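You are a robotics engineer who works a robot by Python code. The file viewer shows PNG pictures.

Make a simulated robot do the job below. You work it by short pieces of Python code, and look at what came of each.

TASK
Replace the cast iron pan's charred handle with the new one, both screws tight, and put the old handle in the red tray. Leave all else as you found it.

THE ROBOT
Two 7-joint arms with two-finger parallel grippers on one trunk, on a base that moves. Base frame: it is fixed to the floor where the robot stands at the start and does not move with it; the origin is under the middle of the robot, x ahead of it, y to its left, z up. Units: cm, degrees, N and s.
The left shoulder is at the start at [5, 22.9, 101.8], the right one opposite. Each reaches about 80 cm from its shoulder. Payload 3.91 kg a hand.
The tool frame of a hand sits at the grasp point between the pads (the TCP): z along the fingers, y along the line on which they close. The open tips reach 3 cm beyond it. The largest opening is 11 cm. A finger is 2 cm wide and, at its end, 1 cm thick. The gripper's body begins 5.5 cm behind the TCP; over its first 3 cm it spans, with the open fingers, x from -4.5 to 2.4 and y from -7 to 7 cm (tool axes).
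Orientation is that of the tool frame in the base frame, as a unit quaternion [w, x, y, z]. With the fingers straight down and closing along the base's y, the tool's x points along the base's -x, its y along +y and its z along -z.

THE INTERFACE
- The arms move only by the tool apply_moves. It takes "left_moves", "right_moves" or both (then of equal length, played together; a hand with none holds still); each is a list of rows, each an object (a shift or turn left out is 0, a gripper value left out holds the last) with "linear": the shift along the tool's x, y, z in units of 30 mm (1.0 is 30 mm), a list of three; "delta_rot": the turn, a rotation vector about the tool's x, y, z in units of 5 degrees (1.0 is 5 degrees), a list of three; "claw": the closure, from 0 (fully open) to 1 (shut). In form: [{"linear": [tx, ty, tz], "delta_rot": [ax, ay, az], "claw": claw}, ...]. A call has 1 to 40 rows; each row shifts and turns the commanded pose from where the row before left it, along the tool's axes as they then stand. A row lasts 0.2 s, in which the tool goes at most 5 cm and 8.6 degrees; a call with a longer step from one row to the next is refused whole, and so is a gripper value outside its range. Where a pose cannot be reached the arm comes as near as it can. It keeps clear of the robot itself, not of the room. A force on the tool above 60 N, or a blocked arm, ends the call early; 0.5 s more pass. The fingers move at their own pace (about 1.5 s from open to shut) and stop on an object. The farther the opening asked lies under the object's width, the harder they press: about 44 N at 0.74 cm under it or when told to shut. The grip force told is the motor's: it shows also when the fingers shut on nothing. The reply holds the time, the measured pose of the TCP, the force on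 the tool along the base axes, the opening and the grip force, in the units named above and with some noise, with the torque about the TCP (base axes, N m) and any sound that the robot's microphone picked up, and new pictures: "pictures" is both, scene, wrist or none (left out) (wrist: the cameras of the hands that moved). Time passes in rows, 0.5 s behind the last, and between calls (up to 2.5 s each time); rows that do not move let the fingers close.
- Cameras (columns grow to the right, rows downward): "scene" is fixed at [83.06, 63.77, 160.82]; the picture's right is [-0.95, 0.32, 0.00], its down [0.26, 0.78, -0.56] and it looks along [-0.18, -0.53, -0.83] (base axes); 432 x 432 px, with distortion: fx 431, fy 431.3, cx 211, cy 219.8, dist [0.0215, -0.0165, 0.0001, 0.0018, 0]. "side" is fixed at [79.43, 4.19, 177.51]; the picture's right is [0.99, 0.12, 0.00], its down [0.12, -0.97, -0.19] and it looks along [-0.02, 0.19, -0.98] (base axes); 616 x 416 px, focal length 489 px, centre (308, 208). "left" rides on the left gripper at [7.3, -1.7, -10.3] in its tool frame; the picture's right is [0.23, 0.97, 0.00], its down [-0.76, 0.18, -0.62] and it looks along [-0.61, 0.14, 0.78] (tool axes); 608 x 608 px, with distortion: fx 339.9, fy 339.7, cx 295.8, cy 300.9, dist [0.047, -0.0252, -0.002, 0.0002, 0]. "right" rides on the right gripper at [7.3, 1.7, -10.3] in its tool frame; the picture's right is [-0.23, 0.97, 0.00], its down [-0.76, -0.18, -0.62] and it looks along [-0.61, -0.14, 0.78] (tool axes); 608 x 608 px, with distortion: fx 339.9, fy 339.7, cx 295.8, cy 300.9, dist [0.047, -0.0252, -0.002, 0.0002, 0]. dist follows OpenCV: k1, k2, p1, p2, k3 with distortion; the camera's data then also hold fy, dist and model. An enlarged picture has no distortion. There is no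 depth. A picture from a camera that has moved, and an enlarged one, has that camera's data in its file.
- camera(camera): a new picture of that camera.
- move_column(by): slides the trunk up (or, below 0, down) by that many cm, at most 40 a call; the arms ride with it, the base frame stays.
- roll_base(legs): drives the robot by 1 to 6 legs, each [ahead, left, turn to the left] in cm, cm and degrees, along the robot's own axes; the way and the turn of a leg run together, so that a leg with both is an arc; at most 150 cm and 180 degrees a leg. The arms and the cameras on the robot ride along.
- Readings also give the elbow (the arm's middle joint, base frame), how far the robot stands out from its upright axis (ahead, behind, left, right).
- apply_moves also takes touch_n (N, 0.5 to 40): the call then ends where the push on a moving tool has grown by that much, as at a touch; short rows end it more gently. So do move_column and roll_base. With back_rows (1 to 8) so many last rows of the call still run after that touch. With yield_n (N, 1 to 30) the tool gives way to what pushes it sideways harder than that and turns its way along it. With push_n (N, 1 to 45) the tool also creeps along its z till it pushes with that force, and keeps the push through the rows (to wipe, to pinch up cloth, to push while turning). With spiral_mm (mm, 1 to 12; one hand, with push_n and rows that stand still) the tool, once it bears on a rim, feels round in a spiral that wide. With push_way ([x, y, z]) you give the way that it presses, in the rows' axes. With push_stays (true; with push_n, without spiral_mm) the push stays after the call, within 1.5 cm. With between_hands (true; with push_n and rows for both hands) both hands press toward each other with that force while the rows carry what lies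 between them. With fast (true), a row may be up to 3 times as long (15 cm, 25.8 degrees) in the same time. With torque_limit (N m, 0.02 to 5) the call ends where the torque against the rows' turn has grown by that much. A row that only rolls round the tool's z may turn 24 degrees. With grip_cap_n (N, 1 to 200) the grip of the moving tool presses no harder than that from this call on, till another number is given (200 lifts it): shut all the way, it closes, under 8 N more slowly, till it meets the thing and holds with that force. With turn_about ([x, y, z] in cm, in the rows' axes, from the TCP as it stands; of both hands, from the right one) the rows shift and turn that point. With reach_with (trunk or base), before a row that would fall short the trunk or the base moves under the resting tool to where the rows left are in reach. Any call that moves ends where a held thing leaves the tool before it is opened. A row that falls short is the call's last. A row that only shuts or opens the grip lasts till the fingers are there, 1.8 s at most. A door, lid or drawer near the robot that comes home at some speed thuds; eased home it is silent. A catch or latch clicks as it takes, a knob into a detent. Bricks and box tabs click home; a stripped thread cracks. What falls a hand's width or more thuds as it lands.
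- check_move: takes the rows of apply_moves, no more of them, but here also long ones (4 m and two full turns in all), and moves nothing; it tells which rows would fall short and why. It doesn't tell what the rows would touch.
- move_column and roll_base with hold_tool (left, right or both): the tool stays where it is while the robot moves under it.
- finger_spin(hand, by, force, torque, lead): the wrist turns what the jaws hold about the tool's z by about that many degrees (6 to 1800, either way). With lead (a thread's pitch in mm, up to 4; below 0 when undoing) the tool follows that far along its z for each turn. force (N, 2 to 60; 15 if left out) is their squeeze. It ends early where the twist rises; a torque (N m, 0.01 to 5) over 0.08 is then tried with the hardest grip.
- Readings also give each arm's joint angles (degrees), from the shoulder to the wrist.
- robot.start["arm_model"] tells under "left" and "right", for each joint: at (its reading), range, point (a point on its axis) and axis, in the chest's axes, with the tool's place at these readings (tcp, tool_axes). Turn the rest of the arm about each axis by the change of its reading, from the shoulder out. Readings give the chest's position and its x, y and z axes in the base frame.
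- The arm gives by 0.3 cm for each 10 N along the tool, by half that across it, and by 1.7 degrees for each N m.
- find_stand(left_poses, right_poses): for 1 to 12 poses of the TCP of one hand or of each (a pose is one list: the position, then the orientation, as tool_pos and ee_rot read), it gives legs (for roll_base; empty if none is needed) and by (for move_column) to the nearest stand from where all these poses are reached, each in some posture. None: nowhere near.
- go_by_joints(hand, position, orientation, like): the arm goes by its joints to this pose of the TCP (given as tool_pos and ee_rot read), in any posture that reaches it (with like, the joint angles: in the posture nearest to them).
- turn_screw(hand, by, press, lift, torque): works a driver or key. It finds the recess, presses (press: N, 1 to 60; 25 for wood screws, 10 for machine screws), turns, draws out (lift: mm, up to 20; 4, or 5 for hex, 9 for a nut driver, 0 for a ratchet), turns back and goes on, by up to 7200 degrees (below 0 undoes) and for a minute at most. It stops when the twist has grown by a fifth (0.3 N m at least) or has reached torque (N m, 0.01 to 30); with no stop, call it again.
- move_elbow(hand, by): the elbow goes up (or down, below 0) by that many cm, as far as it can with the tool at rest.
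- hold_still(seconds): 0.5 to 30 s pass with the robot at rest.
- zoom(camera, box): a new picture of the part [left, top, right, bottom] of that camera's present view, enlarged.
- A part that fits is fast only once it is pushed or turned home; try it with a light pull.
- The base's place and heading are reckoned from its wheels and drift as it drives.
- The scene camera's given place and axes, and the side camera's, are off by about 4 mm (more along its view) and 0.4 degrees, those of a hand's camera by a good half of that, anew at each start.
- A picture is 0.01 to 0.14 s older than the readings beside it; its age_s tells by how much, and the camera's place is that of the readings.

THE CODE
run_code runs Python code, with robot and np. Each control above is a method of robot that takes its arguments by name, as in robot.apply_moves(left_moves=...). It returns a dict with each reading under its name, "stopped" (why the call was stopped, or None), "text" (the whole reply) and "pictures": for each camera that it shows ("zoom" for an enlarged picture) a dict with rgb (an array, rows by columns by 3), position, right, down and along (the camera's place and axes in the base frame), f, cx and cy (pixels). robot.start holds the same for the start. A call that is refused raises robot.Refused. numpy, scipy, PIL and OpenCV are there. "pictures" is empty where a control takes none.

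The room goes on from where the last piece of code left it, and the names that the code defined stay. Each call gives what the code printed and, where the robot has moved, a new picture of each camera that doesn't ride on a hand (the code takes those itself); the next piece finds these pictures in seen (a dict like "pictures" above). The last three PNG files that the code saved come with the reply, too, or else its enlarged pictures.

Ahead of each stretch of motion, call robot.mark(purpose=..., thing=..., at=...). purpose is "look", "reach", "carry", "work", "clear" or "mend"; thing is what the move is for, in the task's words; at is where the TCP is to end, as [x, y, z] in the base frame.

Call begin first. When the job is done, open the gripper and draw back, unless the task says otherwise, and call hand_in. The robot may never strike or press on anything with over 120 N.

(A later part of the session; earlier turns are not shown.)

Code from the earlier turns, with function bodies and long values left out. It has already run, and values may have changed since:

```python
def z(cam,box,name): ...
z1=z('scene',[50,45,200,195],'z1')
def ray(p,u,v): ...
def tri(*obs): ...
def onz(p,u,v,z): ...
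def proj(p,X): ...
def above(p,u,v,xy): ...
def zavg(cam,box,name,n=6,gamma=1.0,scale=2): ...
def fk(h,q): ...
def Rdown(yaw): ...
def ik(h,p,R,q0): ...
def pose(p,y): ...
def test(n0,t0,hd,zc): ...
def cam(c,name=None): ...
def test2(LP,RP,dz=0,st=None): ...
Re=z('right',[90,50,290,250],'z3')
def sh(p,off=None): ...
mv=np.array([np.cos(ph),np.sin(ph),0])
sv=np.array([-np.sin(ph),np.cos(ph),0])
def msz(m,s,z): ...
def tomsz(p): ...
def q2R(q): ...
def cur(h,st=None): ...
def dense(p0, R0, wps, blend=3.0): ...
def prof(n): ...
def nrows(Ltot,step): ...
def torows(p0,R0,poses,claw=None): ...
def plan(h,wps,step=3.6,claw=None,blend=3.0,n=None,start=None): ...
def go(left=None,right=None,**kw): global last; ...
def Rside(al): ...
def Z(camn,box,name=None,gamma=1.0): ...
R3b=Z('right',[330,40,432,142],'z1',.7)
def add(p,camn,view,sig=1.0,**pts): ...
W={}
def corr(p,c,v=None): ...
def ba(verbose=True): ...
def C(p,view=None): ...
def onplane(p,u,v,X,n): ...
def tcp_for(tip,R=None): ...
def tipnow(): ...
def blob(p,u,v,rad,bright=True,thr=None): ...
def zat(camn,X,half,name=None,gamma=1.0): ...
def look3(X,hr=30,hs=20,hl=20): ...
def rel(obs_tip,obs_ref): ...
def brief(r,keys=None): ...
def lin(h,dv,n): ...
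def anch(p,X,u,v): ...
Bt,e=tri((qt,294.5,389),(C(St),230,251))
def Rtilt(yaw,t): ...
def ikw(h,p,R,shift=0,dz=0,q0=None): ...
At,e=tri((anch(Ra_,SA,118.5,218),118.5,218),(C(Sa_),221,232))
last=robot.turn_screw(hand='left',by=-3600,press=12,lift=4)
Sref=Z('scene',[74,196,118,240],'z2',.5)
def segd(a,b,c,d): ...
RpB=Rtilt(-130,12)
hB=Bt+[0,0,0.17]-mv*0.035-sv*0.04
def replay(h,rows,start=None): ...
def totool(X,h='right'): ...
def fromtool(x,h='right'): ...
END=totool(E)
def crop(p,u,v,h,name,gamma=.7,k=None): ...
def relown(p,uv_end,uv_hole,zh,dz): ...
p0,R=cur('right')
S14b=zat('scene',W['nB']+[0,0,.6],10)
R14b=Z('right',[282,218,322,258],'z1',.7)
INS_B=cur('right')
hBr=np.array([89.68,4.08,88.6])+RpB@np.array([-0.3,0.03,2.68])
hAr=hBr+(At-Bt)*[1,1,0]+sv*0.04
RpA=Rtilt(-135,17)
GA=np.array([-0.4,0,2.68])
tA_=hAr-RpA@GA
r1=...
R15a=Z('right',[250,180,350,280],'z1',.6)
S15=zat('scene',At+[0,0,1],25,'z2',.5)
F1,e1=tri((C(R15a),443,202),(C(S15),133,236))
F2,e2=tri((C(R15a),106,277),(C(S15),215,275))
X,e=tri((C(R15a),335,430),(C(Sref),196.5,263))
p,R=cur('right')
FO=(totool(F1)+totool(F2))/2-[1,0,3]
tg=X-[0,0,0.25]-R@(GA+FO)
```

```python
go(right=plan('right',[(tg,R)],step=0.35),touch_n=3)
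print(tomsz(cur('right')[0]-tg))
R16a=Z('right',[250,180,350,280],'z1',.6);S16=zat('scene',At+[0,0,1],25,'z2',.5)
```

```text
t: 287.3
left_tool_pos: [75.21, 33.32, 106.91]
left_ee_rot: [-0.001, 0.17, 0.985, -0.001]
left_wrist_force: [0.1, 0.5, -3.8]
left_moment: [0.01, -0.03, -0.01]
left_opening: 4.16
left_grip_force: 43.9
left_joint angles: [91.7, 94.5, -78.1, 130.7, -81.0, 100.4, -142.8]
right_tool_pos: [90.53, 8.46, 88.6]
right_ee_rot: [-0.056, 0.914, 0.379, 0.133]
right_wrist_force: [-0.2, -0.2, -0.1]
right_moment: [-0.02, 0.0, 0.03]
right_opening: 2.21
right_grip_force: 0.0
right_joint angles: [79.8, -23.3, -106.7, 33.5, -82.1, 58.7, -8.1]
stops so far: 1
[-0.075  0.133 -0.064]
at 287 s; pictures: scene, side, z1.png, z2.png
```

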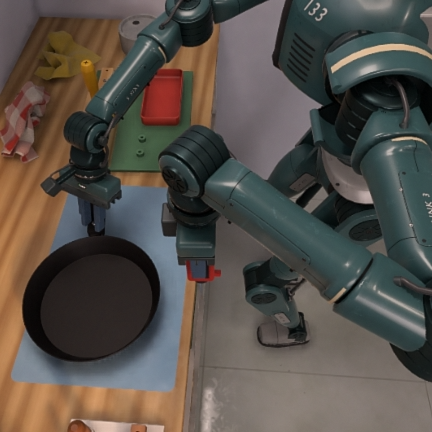

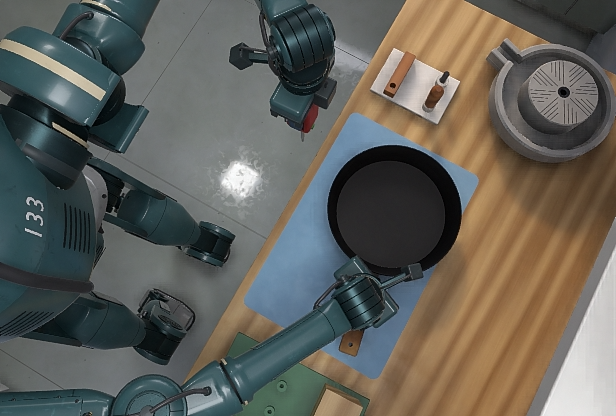

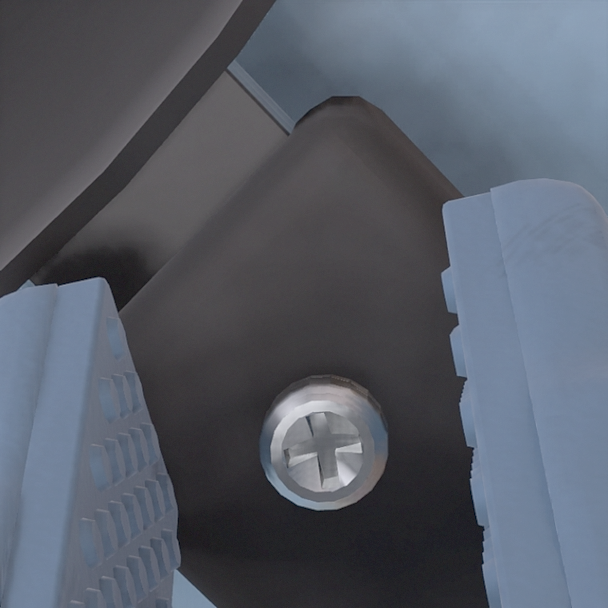

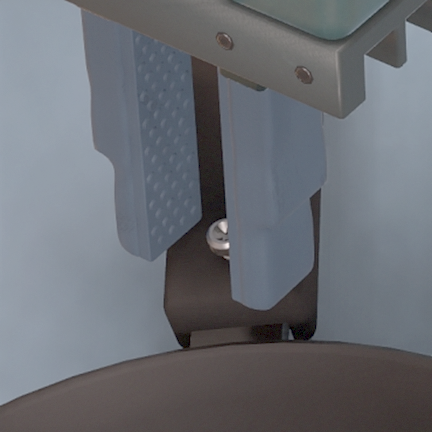

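```python
go(right=[{'claw':1.0}])
PINCH_A=cur('right')
nA=W['nB']+(W['nB']-W['nH'])/np.linalg.norm(W['nB']-W['nH'])*4.6
robot.mark(purpose='carry',thing='inner handle screw',at=[float(x) for x in nA+[0,0,0.4]-RpA@GA])
go(right=lin('right',[0,0,0.3],2)+lin('right',[0,0,1.2],4)+lin('right',[0,0,1.8],3),touch_n=5)
R17a=Z('right',[250,180,350,280],'z1',.6);S17=zat('scene',At+[0,0,1],25,'z2',.5);R17b=Z('right',[282,218,322,258],'z3',.6)
```

```text
t: 288.6
left_tool_pos: [75.22, 33.3, 106.91]
left_ee_rot: [-0.002, 0.17, 0.985, -0.001]
left_wrist_force: [0.3, -1.1, -3.0]
left_mean force: [-0.14, 0.18, -3.21]
left_moment: [0.03, -0.02, 0.02]
left_opening: 4.16
left_grip_force: 44.4
left_joint angles: [91.7, 94.5, -78.1, 130.7, -81.0, 100.4, -142.8]
right_tool_pos: [90.52, 8.25, 88.72]
right_ee_rot: [-0.056, 0.914, 0.379, 0.133]
right_wrist_force: [1.0, -1.1, 0.1]
right_mean force: [0.39, -0.35, 0.05]
right_moment: [-0.03, 0.0, -0.03]
right_opening: 0.81
right_grip_force: 15.9
right_joint angles: [80.0, -23.1, -106.7, 33.8, -82.2, 58.7, -7.9]
stops so far: 1
t: 290.9
left_tool_pos: [75.2, 33.31, 106.92]
left_ee_rot: [-0.001, 0.17, 0.985, -0.001]
left_wrist_force: [0.3, -1.3, -2.7]
left_moment: [0.03, -0.05, 0.01]
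left_opening: 4.16
left_grip_force: 43.6
left_joint angles: [91.7, 94.5, -78.1, 130.7, -81.0, 100.4, -142.8]
right_tool_pos: [90.55, 8.4, 92.06]
right_ee_rot: [-0.056, 0.914, 0.379, 0.133]
right_wrist_force: [0.1, -0.6, 0.5]
right_moment: [-0.01, -0.01, 0.03]
right_opening: 0.81
right_grip_force: 15.7
right_joint angles: [84.2, -21.3, -105.2, 38.6, -81.4, 61.0, -5.2]
stops so far: 1
at 291 s; pictures: scene, side, z1.png, z2.png, z3.png
```

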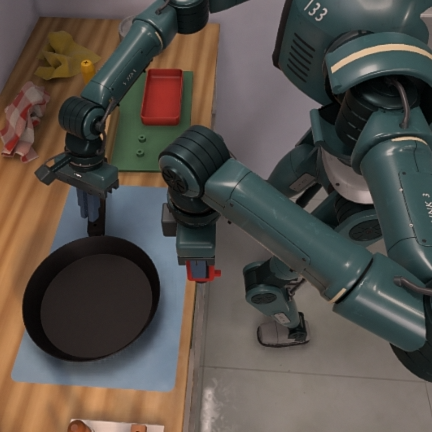

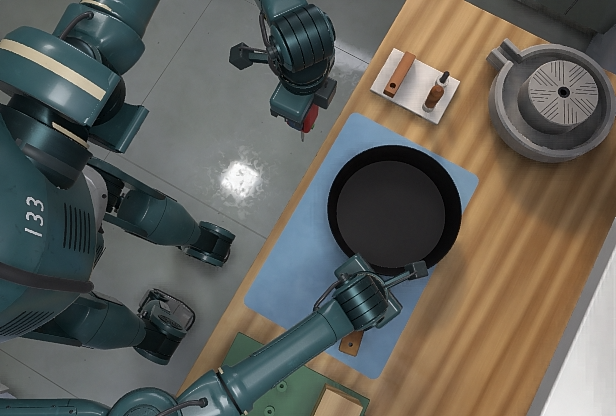

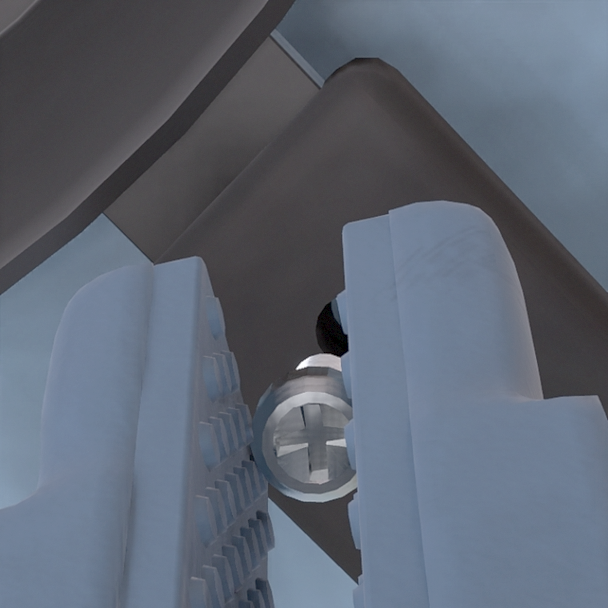

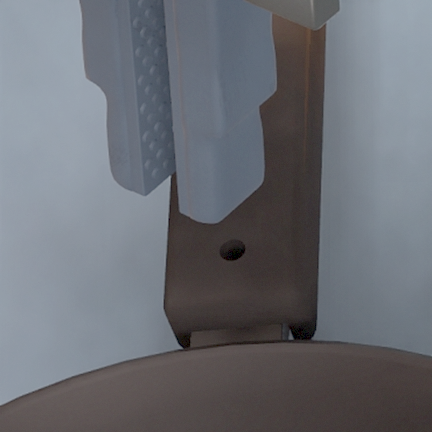

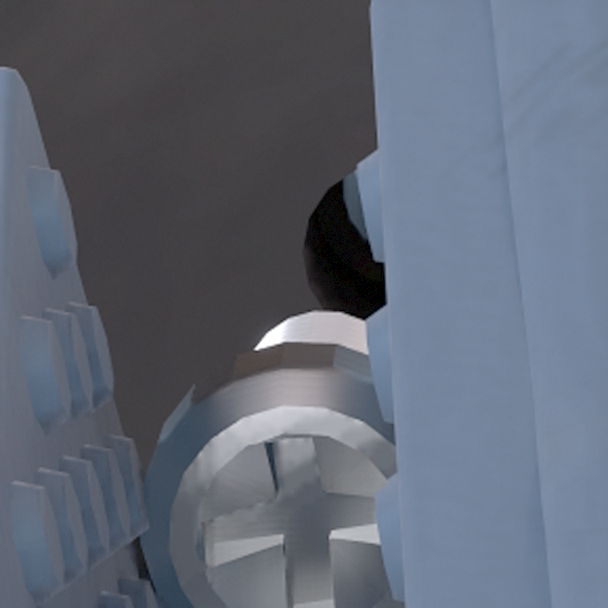

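```python
nBr=INS_B[0]+INS_B[1]@END;nBr[2]+=0.95;print(tomsz(nBr))
# end of screw A from its place in the hand camera, relative to that of screw B
qB=C(R14b);dirs=np.c_[[-.23,.97,0],[-.76,-.18,-.62]]
END_A=END+dirs@np.array([326-320,390-358])/R17b['f']*16.0;print(END_A)
RpA2=Rtilt(-102,17)
nAr=nBr+(nA-W['nB'])*[1,1,0]
tn=nAr+[0,0,0.9]-RpA2@END_A
rr=plan('right',[(msz(75,15,94),Rtilt(-120,17)),(msz(75,-8,94),Rtilt(-108,17)),(tn+[0,0,3.5],RpA2),(tn,RpA2)],step=3.8,blend=6)
print(len(rr),robot.check_move(right_moves=rr)['text'])
go(right=rr)
print(tomsz(cur('right')[0]-tn))
R18=cam('right');S18b=zat('scene',nA+[0,0,.6],10);S18c=crop(S18b,216,216,70,'z2');R18b=Z('right',[282,218,322,258],'z1',.7)
```

```text
[ 88.515 -11.259  83.372]
[-0.613 -0.058  3.822]
21 every row is in reach
t: 295.6
left_tool_pos: [75.22, 33.31, 106.91]
left_ee_rot: [-0.001, 0.17, 0.985, -0.001]
left_wrist_force: [0.0, 0.7, -3.5]
left_moment: [-0.01, 0.02, 0.02]
left_opening: 4.16
left_grip_force: 44.1
left_joint angles: [91.7, 94.5, -78.2, 130.7, -81.1, 100.3, -142.8]
right_tool_pos: [78.16, -44.56, 87.83]
right_ee_rot: [-0.094, 0.768, 0.622, 0.119]
right_wrist_force: [-0.4, 0.6, 0.3]
right_moment: [0.02, 0.01, -0.03]
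right_opening: 0.81
right_grip_force: 15.7
right_joint angles: [80.9, 38.3, -104.3, 43.7, -62.2, 72.7, -98.7]
stops so far: 1
[-0.127  0.002 -0.277]
at 296 s; pictures: scene, side, right.png, z2.png, z1.png
```

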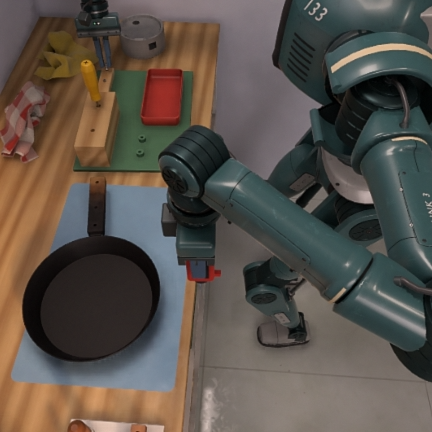

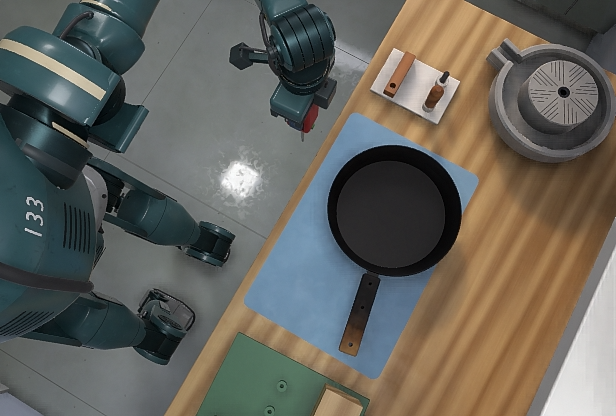

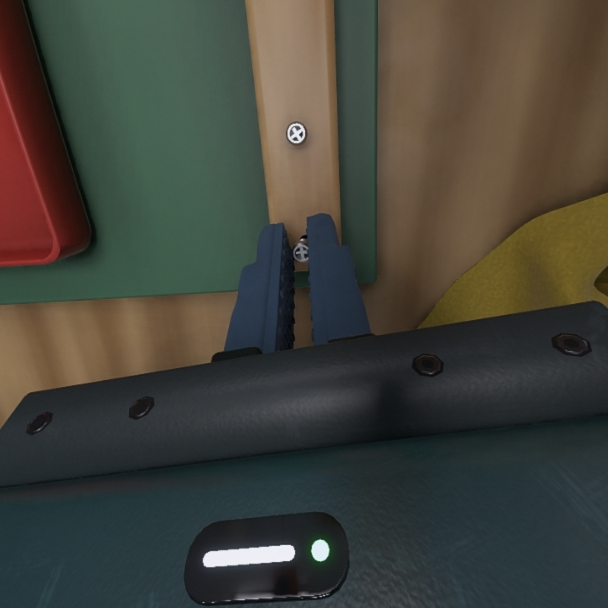

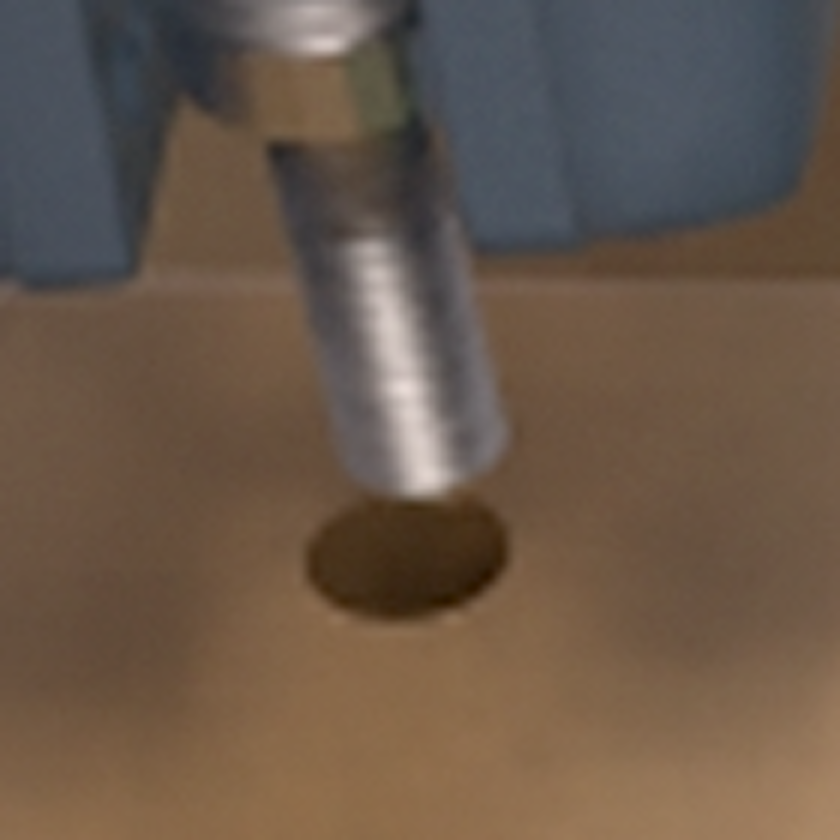

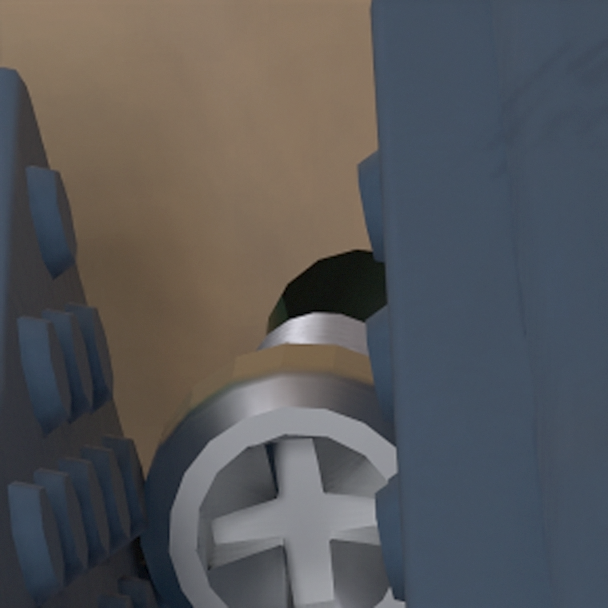

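```python
d=rel([(R18b,328,391),(S18c,423,440)],[(R18b,366,349),(S18c,408,555)])
R18s=Z('right',[266,103,326,163],'z1',.8)
```

```text
tip [ 88.582 -16.009  83.726] [0.128, 0.128] ref [ 88.694 -15.966  83.348] [0.132, 0.132] rel [-0.112 -0.044  0.379]
at 296 s; pictures: z1.png
```

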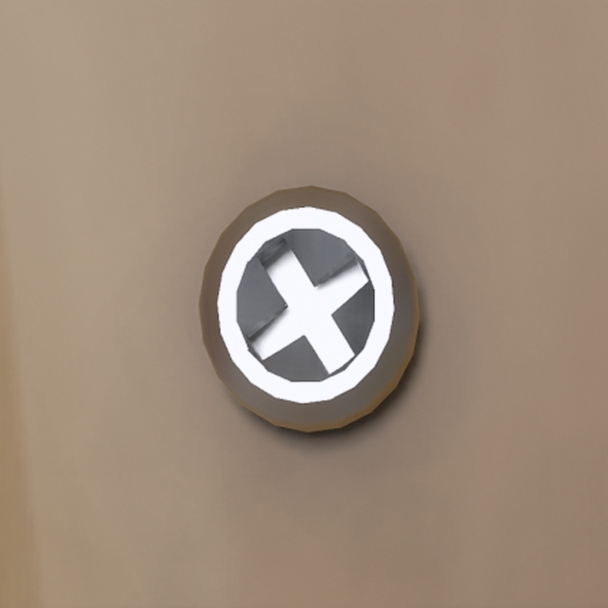

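```python
p0,R=cur('right')
go(right=lin('right',mv*0.08+sv*0.07+[0,0,-0.08],1)+lin('right',[0,0,-0.4],4)+lin('right',[0,0,-0.8],4),touch_n=2.5)
print(tomsz(cur('right')[0]-p0))
S19b=zat('scene',nA+[0,0,.6],10);S19c=crop(S19b,216,216,70,'z2');R19b=Z('right',[282,218,322,258],'z1',.7)
```

```text
t: 298.0
left_tool_pos: [75.21, 33.32, 106.91]
left_ee_rot: [-0.001, 0.17, 0.985, -0.001]
left_wrist_force: [0.1, 0.2, -2.5]
left_moment: [0.03, -0.01, -0.01]
left_opening: 4.16
left_grip_force: 44.1
left_joint angles: [91.7, 94.5, -78.2, 130.7, -81.1, 100.3, -142.8]
right_tool_pos: [78.22, -44.59, 86.56]
right_ee_rot: [-0.092, 0.768, 0.623, 0.118]
right_wrist_force: [0.1, -0.6, 0.4]
right_moment: [0.02, 0.0, -0.01]
right_opening: 0.81
right_grip_force: 15.2
right_joint angles: [79.2, 37.1, -103.9, 41.6, -62.0, 71.8, -99.9]
stops so far: 1
[ 0.067 -0.009 -1.27 ]
at 298 s; pictures: scene, side, z2.png, z1.png
```

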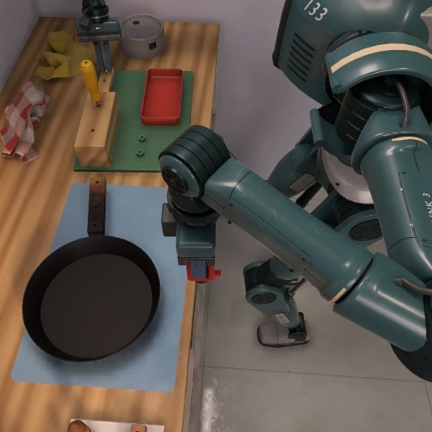

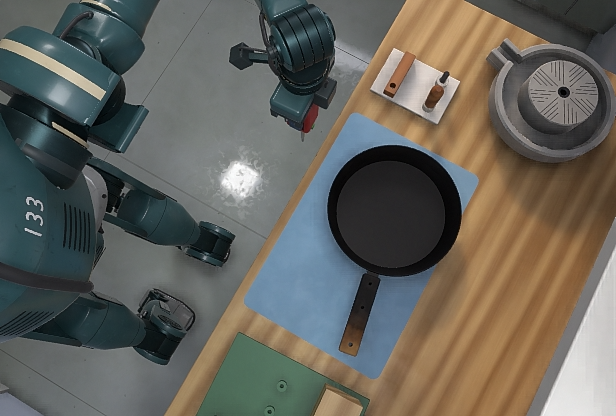

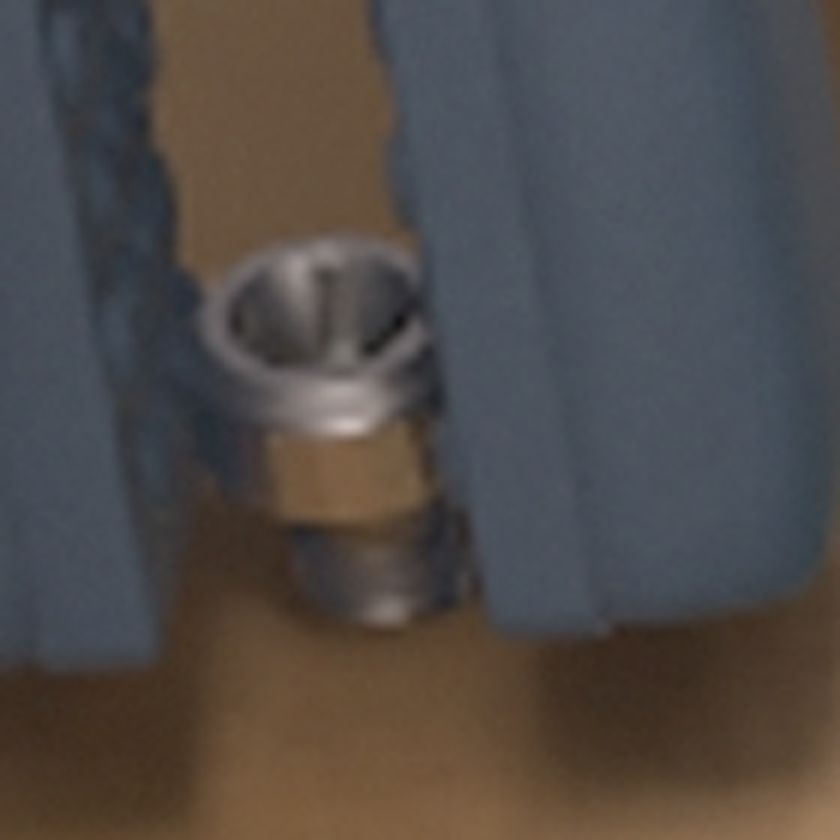

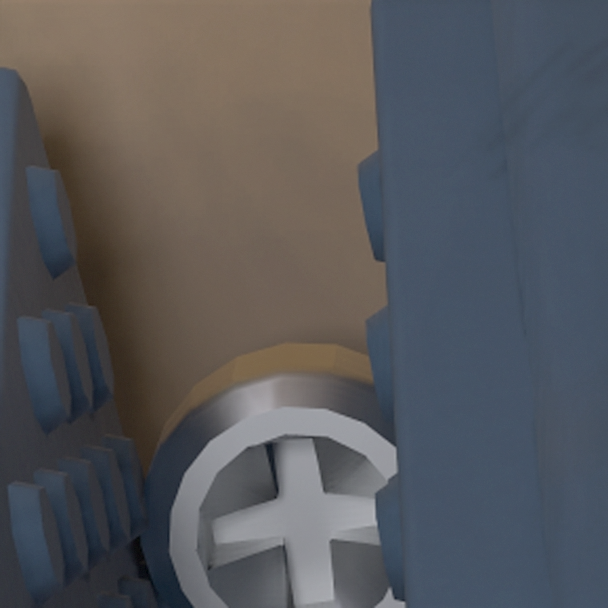

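```python
Dh=Z('side',[335,268,395,328],'z1',.5);Sh=Z('scene',[74,196,118,240],'z2',.5);Lh=zat('left',Bt,45,'z3',.6)
Dh2=Z('side',[310,260,420,370]);Sh2=Z('scene',[60,170,132,242])
Re['cam']='right';z1['cam']='scene'
TC=[]
for a_,b_ in [((25,196),(384,68)),((495,62),(376,211)),((561,337),(261,209)),((142,436),(281,67))]:
    X,e=tri((C(Re,'R2'),*a_),(C(z1),*b_));TC.append(X);print(tomsz(X),e)
TC=np.mean(TC,0);print(tomsz(TC))
q=C(R3b,'R3');hd=(W['sA']-W['hang'])*[1,1,0];hd/=np.linalg.norm(hd);print(np.degrees(np.arctan2(hd[1],hd[0])))
print('old handle rear bottom',tomsz(onplane(q,420,553,W['hang']-hd*1.4,hd)))
```

```text
[ 66.914 -14.936  84.761] [0.008, 0.008]
[66.944  4.295 84.083] [0.139, 0.139]
[77.163  3.988 84.009] [0.066, 0.066]
[ 77.008 -15.798  84.178] [0.096, 0.096]
[72.007 -5.613 84.258]
77.73730009889569
old handle rear bottom [84.708 25.21  83.324]
at 298 s; pictures: z1.png, z2.png, z3.png
```

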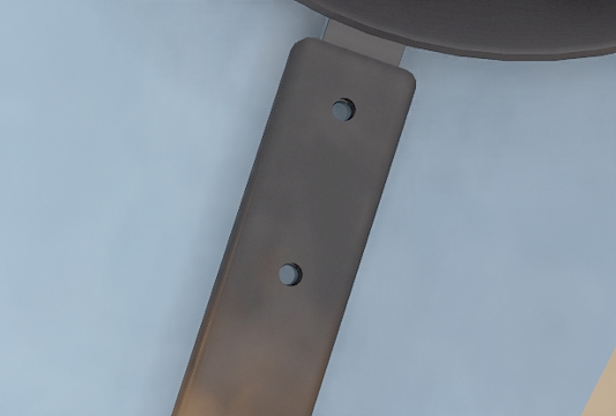

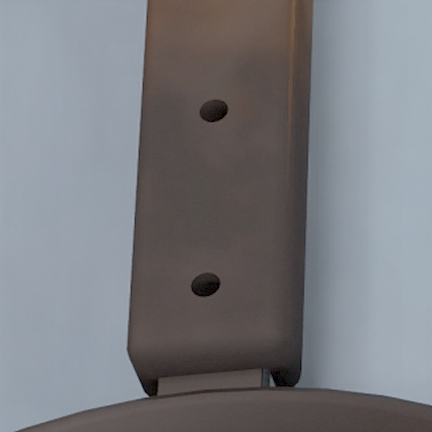

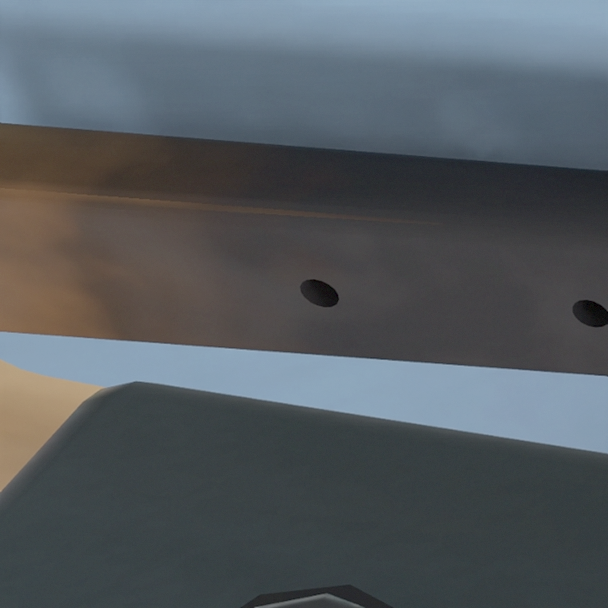

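```python
RH=Rtilt(-102.26,13)
HB=Bt*[1,1,0]+[0,0,85.63]
tH=HB-hd*2.5+[0,0,1.2]-mv*0.1
p,R=cur('right')
r1=plan('right',[(p+[0,0,6],R),(msz(75,-8,94),RH),(msz(75,15,94),RH),(tH+[0,0,7],RH),(tH+[0,0,2.8],RH)],step=3.8,blend=6)
for r_ in r1[3:]:r_['claw']=1-5.5/11
print(len(r1),robot.check_move(right_moves=r1+torows(tH+[0,0,2.8],RH,[(tH+sv*.6-[0,0,.3],RH)]))['text'])
robot.mark(purpose='clear',thing='inner handle screw',at=[float(x) for x in p])
go(right=[{'claw':1-2.2/11}])
R20=cam('right','z3');R20a=Z('right',[200,90,400,290])
robot.mark(purpose='reach',thing='charred handle',at=[float(x) for x in tH])
go(right=r1)
print(tomsz(cur('right')[0]-tH))
R21=cam('right');R21a=Z('right',[170,20,430,280],'z1',.6)
```

```text
21 every row is in reach
t: 298.5
left_tool_pos: [75.21, 33.31, 106.92]
left_ee_rot: [-0.001, 0.17, 0.985, -0.001]
left_wrist_force: [0.0, 0.1, -2.5]
left_mean force: [0.1, 0.42, -3.05]
left_moment: [0.03, -0.01, 0.02]
left_opening: 4.16
left_grip_force: 44.0
left_joint angles: [91.7, 94.5, -78.2, 130.7, -81.1, 100.3, -142.8]
right_tool_pos: [78.22, -44.61, 86.56]
right_ee_rot: [-0.092, 0.768, 0.623, 0.118]
right_wrist_force: [0.3, -0.6, 0.4]
right_mean force: [0.31, -0.23, 0.39]
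right_moment: [0.01, 0.0, 0.01]
right_opening: 2.21
right_grip_force: 0.2
right_joint angles: [79.3, 37.1, -103.9, 41.6, -62.1, 71.8, -99.8]
stops so far: 1
t: 303.1
left_tool_pos: [75.21, 33.32, 106.91]
left_ee_rot: [-0.001, 0.17, 0.985, -0.001]
left_wrist_force: [0.5, -0.3, -3.1]
left_moment: [0.03, -0.01, 0.01]
left_opening: 4.16
left_grip_force: 43.9
left_joint angles: [91.8, 94.5, -78.1, 130.7, -81.0, 100.5, -142.8]
right_tool_pos: [89.55, 1.87, 89.56]
right_ee_rot: [-0.072, 0.774, 0.623, 0.088]
right_wrist_force: [-0.4, -0.6, 0.5]
right_moment: [-0.01, 0.03, -0.01]
right_opening: 5.54
right_grip_force: 0.1
right_joint angles: [81.9, -15.0, -105.0, 36.3, -74.0, 67.3, -48.9]
stops so far: 1
[0.141 0.147 2.73 ]
at 303 s; pictures: scene, side, z3.png, right.png, z1.png
```

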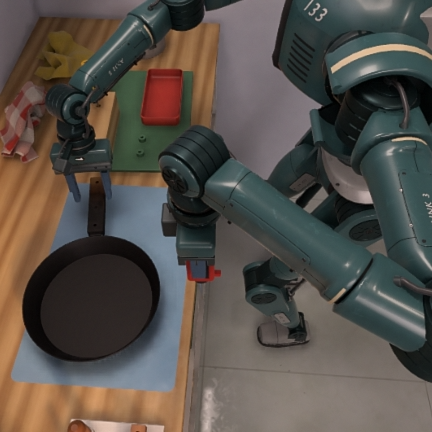

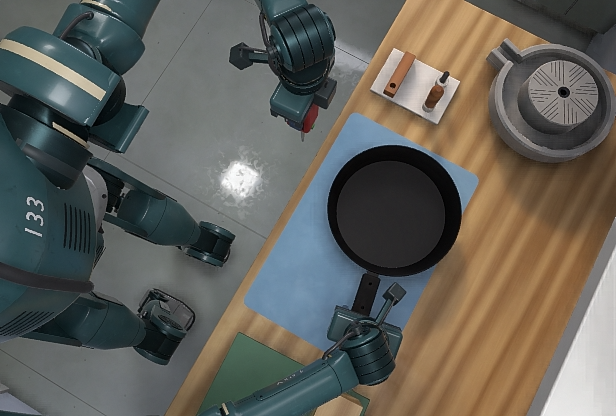

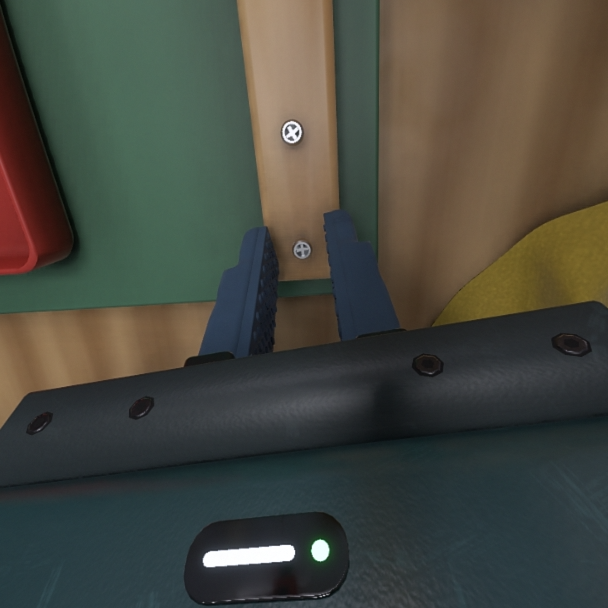

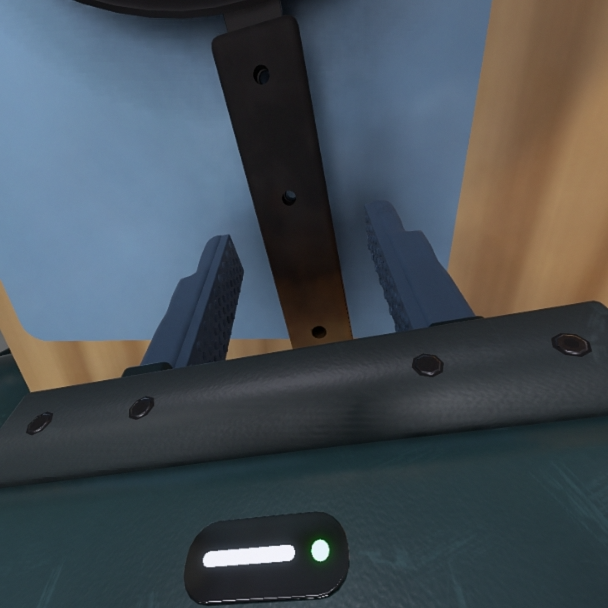

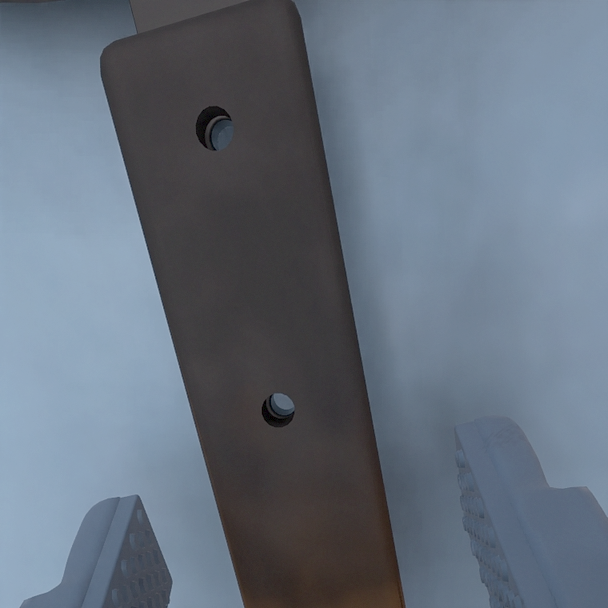

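```python
p,R=cur('right');q=C(R21a)
f_=[totool(onplane(q,*uv,fromtool([0,0,3]),R[:,2])) for uv in[(455,428),(137,495)]];print(f_,np.mean(f_,0))
R21['cam']='right'
hs=[onz(q,214.5,129,85.63),onz(q,278.5,410,85.63),onz(C(R21),319,332,85.63)]
for h_ in hs:print(totool(h_),tomsz(h_))
print(np.linalg.norm(hs[0]-hs[1]),np.linalg.norm(hs[0]-hs[2]),np.degrees(np.arctan2(*(hs[0]-hs[2])[[1,0]])),np.degrees(np.arctan2(R[1,0],R[0,0])))
```

```text
[array([0.944, 2.895, 3.   ]), array([ 0.965, -2.895,  3.   ])] [ 0.954 -0.     3.   ]
[ 5.868 -0.159  5.395] [82.959 38.081 85.63 ]
[ 1.414 -0.149  4.362] [83.516 33.543 85.63 ]
[-5.387 -0.159  2.785] [84.341 26.611 85.63 ]
4.572274124469982 11.553657242523975 77.67176203376775 77.64967407780551
at 303 s; pictures: none, as the robot has not moved
```

```python
p,R=cur('right');tg=p-R[:,1]*0.08-hd*0.1+[0,0,-2.68]
go(right=plan('right',[(tg,R)],step=1.0)+[{'claw':1.0}],grip_cap_n=30)
OLDGRASP=cur('right');print(tomsz(OLDGRASP[0]-tg))
R22=cam('right');R22['cam']='right';R22a=Z('right',[170,0,430,260],'z1',.6);S22=Z('scene',[74,196,118,240],'z2',.5)
```

```text
t: 305.3
left_tool_pos: [75.2, 33.31, 106.92]
left_ee_rot: [-0.001, 0.17, 0.985, -0.001]
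left_wrist_force: [-1.4, 0.6, -3.1]
left_moment: [0.01, -0.05, 0.04]
left_opening: 4.16
left_grip_force: 44.2
left_joint angles: [91.8, 94.5, -78.1, 130.7, -81.0, 100.5, -142.8]
right_tool_pos: [89.38, 1.7, 86.88]
right_ee_rot: [-0.074, 0.774, 0.623, 0.087]
right_wrist_force: [-0.7, -0.6, -0.1]
right_moment: [0.0, 0.05, -0.01]
right_opening: 3.35
right_grip_force: 25.6
right_joint angles: [78.7, -16.5, -105.7, 32.5, -74.6, 65.9, -51.2]
stops so far: 1
[-0.037 -0.108 -0.   ]
at 305 s; pictures: scene, side, right.png, z1.png, z2.png
```

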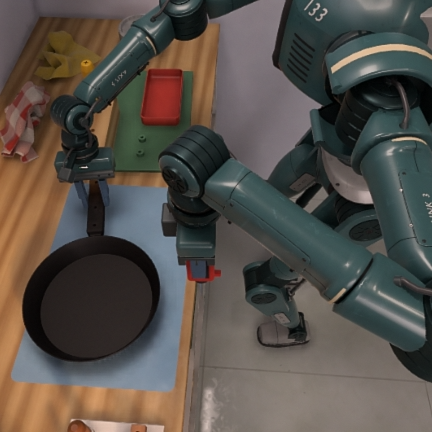

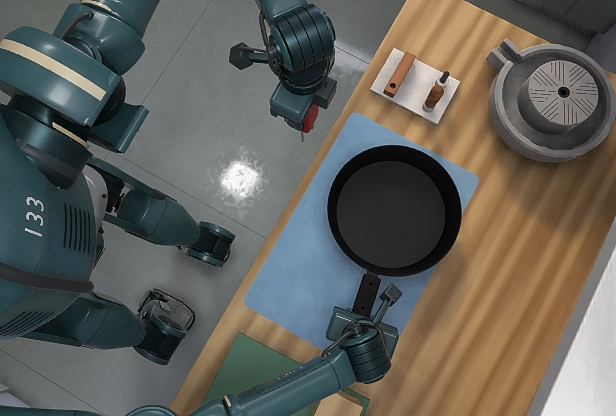

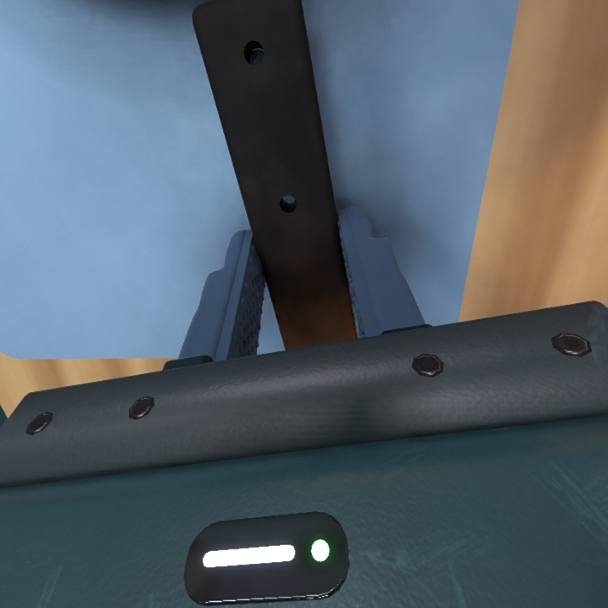

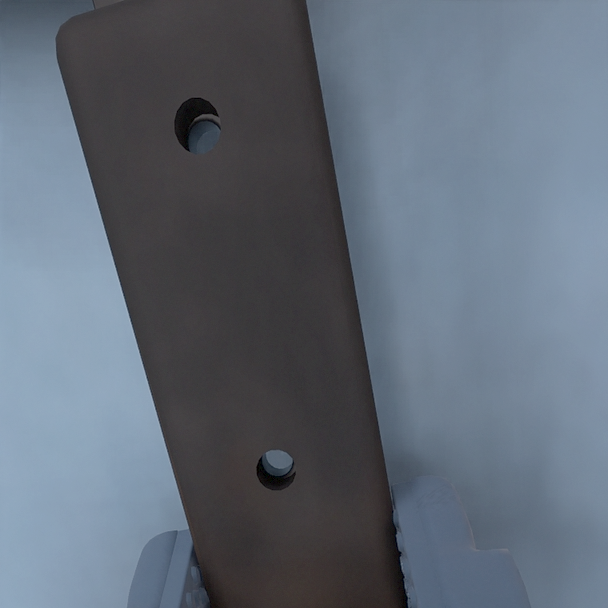

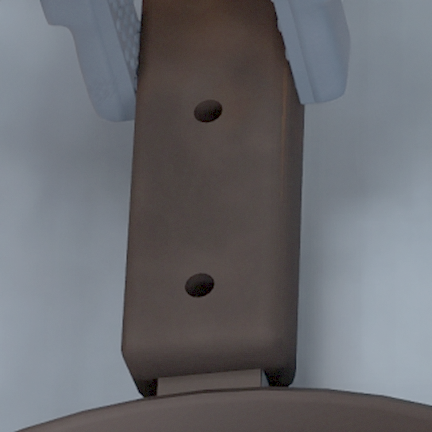

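```python
RT=Rtilt(-289.2,13);tT=msz(72.0,-5.7+1.5,81.4+2.25+1.25)
robot.mark(purpose='carry',thing='charred handle',at=[float(x) for x in tT])
go(right=lin('right',[0,0,0.4],2)+lin('right',[0,0,2.0],4),touch_n=6)
R23=cam('right');S23=Z('scene',[74,196,118,240],'z2',.5)
if not last['stopped']:
    p,R=cur('right')
    rr=plan('right',[(msz(82,30,94.5),Rtilt(-115,13)),(msz(73.5,17,95),Rtilt(-185,13)),(msz(72,0,93),Rtilt(-265,13)),(tT+[0,0,5],RT),(tT+[0,0,0.8],RT)],step=4.1,blend=5)
    c=robot.check_move(right_moves=rr)['text'];print(len(rr),c)
    for b_,Rb2 in replay('right',rr):print(tomsz(b_).round(1),'cam',tomsz(b_+Rb2@[9,1.7,-11.5]).round(1),'front',tomsz(b_+Rb2@[8,0,4]).round(1),'wrist',tomsz(b_-Rb2[:,2]*19).round(1))
```

```text
t: 306.9
left_tool_pos: [75.21, 33.31, 106.91]
left_ee_rot: [-0.001, 0.17, 0.985, -0.001]
left_wrist_force: [0.1, 0.3, -4.0]
left_moment: [0.0, -0.01, -0.05]
left_opening: 4.16
left_grip_force: 43.5
left_joint angles: [91.8, 94.5, -78.1, 130.7, -81.0, 100.5, -142.8]
right_tool_pos: [89.37, 1.59, 89.26]
right_ee_rot: [-0.073, 0.774, 0.623, 0.086]
right_wrist_force: [0.2, -0.4, -1.2]
right_moment: [0.01, -0.01, -0.04]
right_opening: 3.33
right_grip_force: 25.7
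right_joint angles: [81.7, -14.8, -104.9, 36.5, -74.2, 67.3, -48.9]
stops so far: 1
27 every row is in reach
[83.6 30.7 90.1] cam [ 84.8  37.1 103.3] front [82.8 39.4 88. ] wrist [ 84.   26.5 108.6]
[83.  30.5 91.8] cam [ 84.6  36.7 105. ] front [82.8 39.2 89.7] wrist [ 83.1  26.2 110.3]
[82.1 29.9 93.7] cam [ 84.4  35.9 107. ] front [82.9 38.5 91.6] wrist [ 81.7  25.6 112.3]
[81.1 28.6 94.6] cam [ 84.2  34.2 107.8] front [83.1 37.  92.5] wrist [ 80.1  24.4 113.1]
[80.1 27.1 94.6] cam [ 83.9  32.2 107.8] front [83.3 35.2 92.5] wrist [ 78.5  23.1 113.1]
[79.1 25.6 94.7] cam [ 83.6  30.1 107.9] front [83.4 33.1 92.6] wrist [ 77.   21.8 113.2]
[78.1 24.  94.7] cam [ 83.2  27.9 108. ] front [83.4 30.9 92.6] wrist [ 75.5  20.7 113.2]
[77.1 22.5 94.8] cam [ 82.7  25.6 108. ] front [83.4 28.6 92.7] wrist [ 74.   19.6 113.3]
[76.1 21.  94.8] cam [ 82.1  23.3 108.1] front [83.2 26.1 92.7] wrist [ 72.7  18.5 113.4]
[75.1 19.5 94.9] cam [ 81.4  20.9 108.1] front [82.8 23.6 92.8] wrist [ 71.4  17.5 113.4]
[74.2 18.  94.9] cam [ 80.6  18.5 108.2] front [82.4 20.9 92.8] wrist [ 70.2  16.6 113.5]
[73.6 16.4 94.9] cam [ 80.   15.9 108.1] front [82.1 18.1 92.8] wrist [ 69.4  15.5 113.4]
[73.3 14.7 94.7] cam [ 79.6  13.3 108. ] front [82.  15.2 92.6] wrist [ 69.   14.4 113.2]
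[73.1 13.  94.5] cam [ 79.2  10.7 107.8] front [81.8 12.2 92.4] wrist [ 68.9  13.3 113. ]
[73.  11.2 94.3] cam [ 78.6   8.2 107.6] front [81.5  9.3 92.2] wrist [ 68.8  12.2 112.8]
[72.8  9.5 94.1] cam [ 78.    5.7 107.3] front [81.   6.4 92. ] wrist [ 68.9  11.  112.6]
[72.7  7.8 93.9] cam [ 77.3   3.3 107.1] front [80.3  3.5 91.8] wrist [ 69.    9.9 112.4]
[72.5  6.  93.7] cam [ 76.4   0.9 106.9] front [79.4  0.8 91.6] wrist [ 69.1   8.6 112.2]
[72.4  4.3 93.5] cam [ 75.5  -1.3 106.7] front [78.5 -1.9 91.4] wrist [ 69.4   7.4 112. ]
[72.2  2.6 93.3] cam [ 74.5  -3.4 106.5] front [77.4 -4.4 91.2] wrist [ 69.7   6.  111.8]
[72.1  0.9 93. ] cam [ 73.5  -5.4 106.2] front [76.2 -6.8 90.9] wrist [ 70.1   4.7 111.5]
[72.  -0.7 92.4] cam [ 72.5  -7.1 105.6] front [75.  -8.8 90.3] wrist [ 70.5   3.3 110.9]
[72.  -2.1 91.4] cam [ 71.6  -8.5 104.7] front [ 73.8 -10.6  89.3] wrist [ 71.1   2.1 109.9]
[72.  -3.5 90.4] cam [ 70.7  -9.8 103.6] front [ 72.6 -12.2  88.3] wrist [ 71.7   0.7 108.9]
[72.  -4.2 88.7] cam [ 70.3 -10.3 101.9] front [ 72.  -12.9  86.6] wrist [ 72.    0.1 107.2]
[72.  -4.2 86.7] cam [ 70.3 -10.4  99.9] front [ 72.  -12.9  84.6] wrist [ 72.    0.1 105.2]
[72.  -4.2 85.7] cam [ 70.3 -10.4  98.9] front [ 72.  -12.9  83.6] wrist [ 72.    0.1 104.2]
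at 307 s; pictures: scene, side, right.png, z2.png
```

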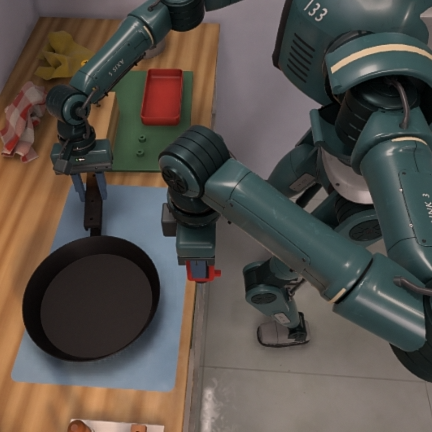

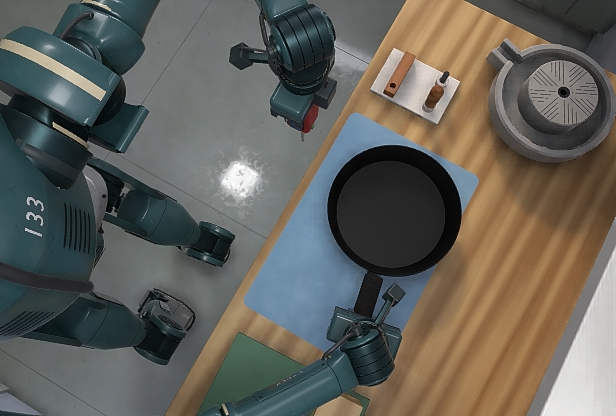

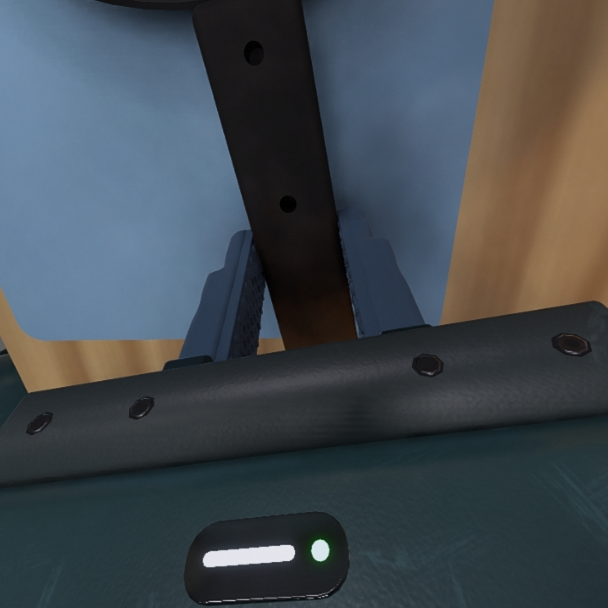

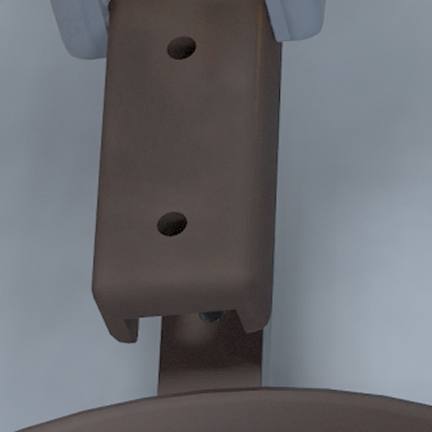

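```python
go(right=rr)
print(tomsz(cur('right')[0]-tT))
if not last['stopped']:
    go(right=lin('right',[0,0,-1.5],10),touch_n=3)
    print(tomsz(cur('right')[0]-tT))
R24=cam('right');Dt=Z('side',[335,268,395,328],'z1',.5);St_=Z('scene',[74,196,118,240],'z2',.5)
```

```text
t: 312.7
left_tool_pos: [75.22, 33.31, 106.92]
left_ee_rot: [-0.001, 0.17, 0.985, -0.001]
left_wrist_force: [0.4, -0.3, -4.0]
left_moment: [-0.01, 0.01, 0.02]
left_opening: 4.16
left_grip_force: 44.2
left_joint angles: [91.7, 94.5, -78.1, 130.7, -81.0, 100.4, -142.8]
right_tool_pos: [66.71, -27.64, 85.75]
right_ee_rot: [-0.093, -0.575, 0.81, -0.066]
right_wrist_force: [-0.5, 0.1, 0.4]
right_moment: [-0.01, -0.01, -0.01]
right_opening: 3.33
right_grip_force: 25.7
right_joint angles: [91.8, 39.6, -122.2, 106.0, -103.2, 72.0, 159.9]
stops so far: 1
[0.089 0.036 0.85 ]
t: 314.5
left_tool_pos: [75.2, 33.32, 106.91]
left_ee_rot: [-0.001, 0.17, 0.985, -0.001]
left_wrist_force: [0.1, 0.3, -3.0]
left_moment: [0.0, 0.02, -0.02]
left_opening: 4.16
left_grip_force: 43.6
left_joint angles: [91.7, 94.5, -78.1, 130.7, -81.0, 100.4, -142.8]
right_tool_pos: [66.67, -27.64, 85.04]
right_ee_rot: [-0.093, -0.576, 0.809, -0.067]
right_wrist_force: [0.4, 0.2, -0.5]
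right_moment: [0.02, 0.0, -0.01]
right_opening: 3.33
right_grip_force: 26.1
right_joint angles: [90.9, 39.2, -122.3, 105.4, -103.8, 71.4, 159.9]
stops so far: 1
stopped in row 7 (right hand): the force on the tool changed by as much as was asked; the commanded pose now lies on the row's line, as far along as the tool got
[0.051 0.023 0.14 ]
at 314 s; pictures: scene, side, right.png, z1.png, z2.png
```

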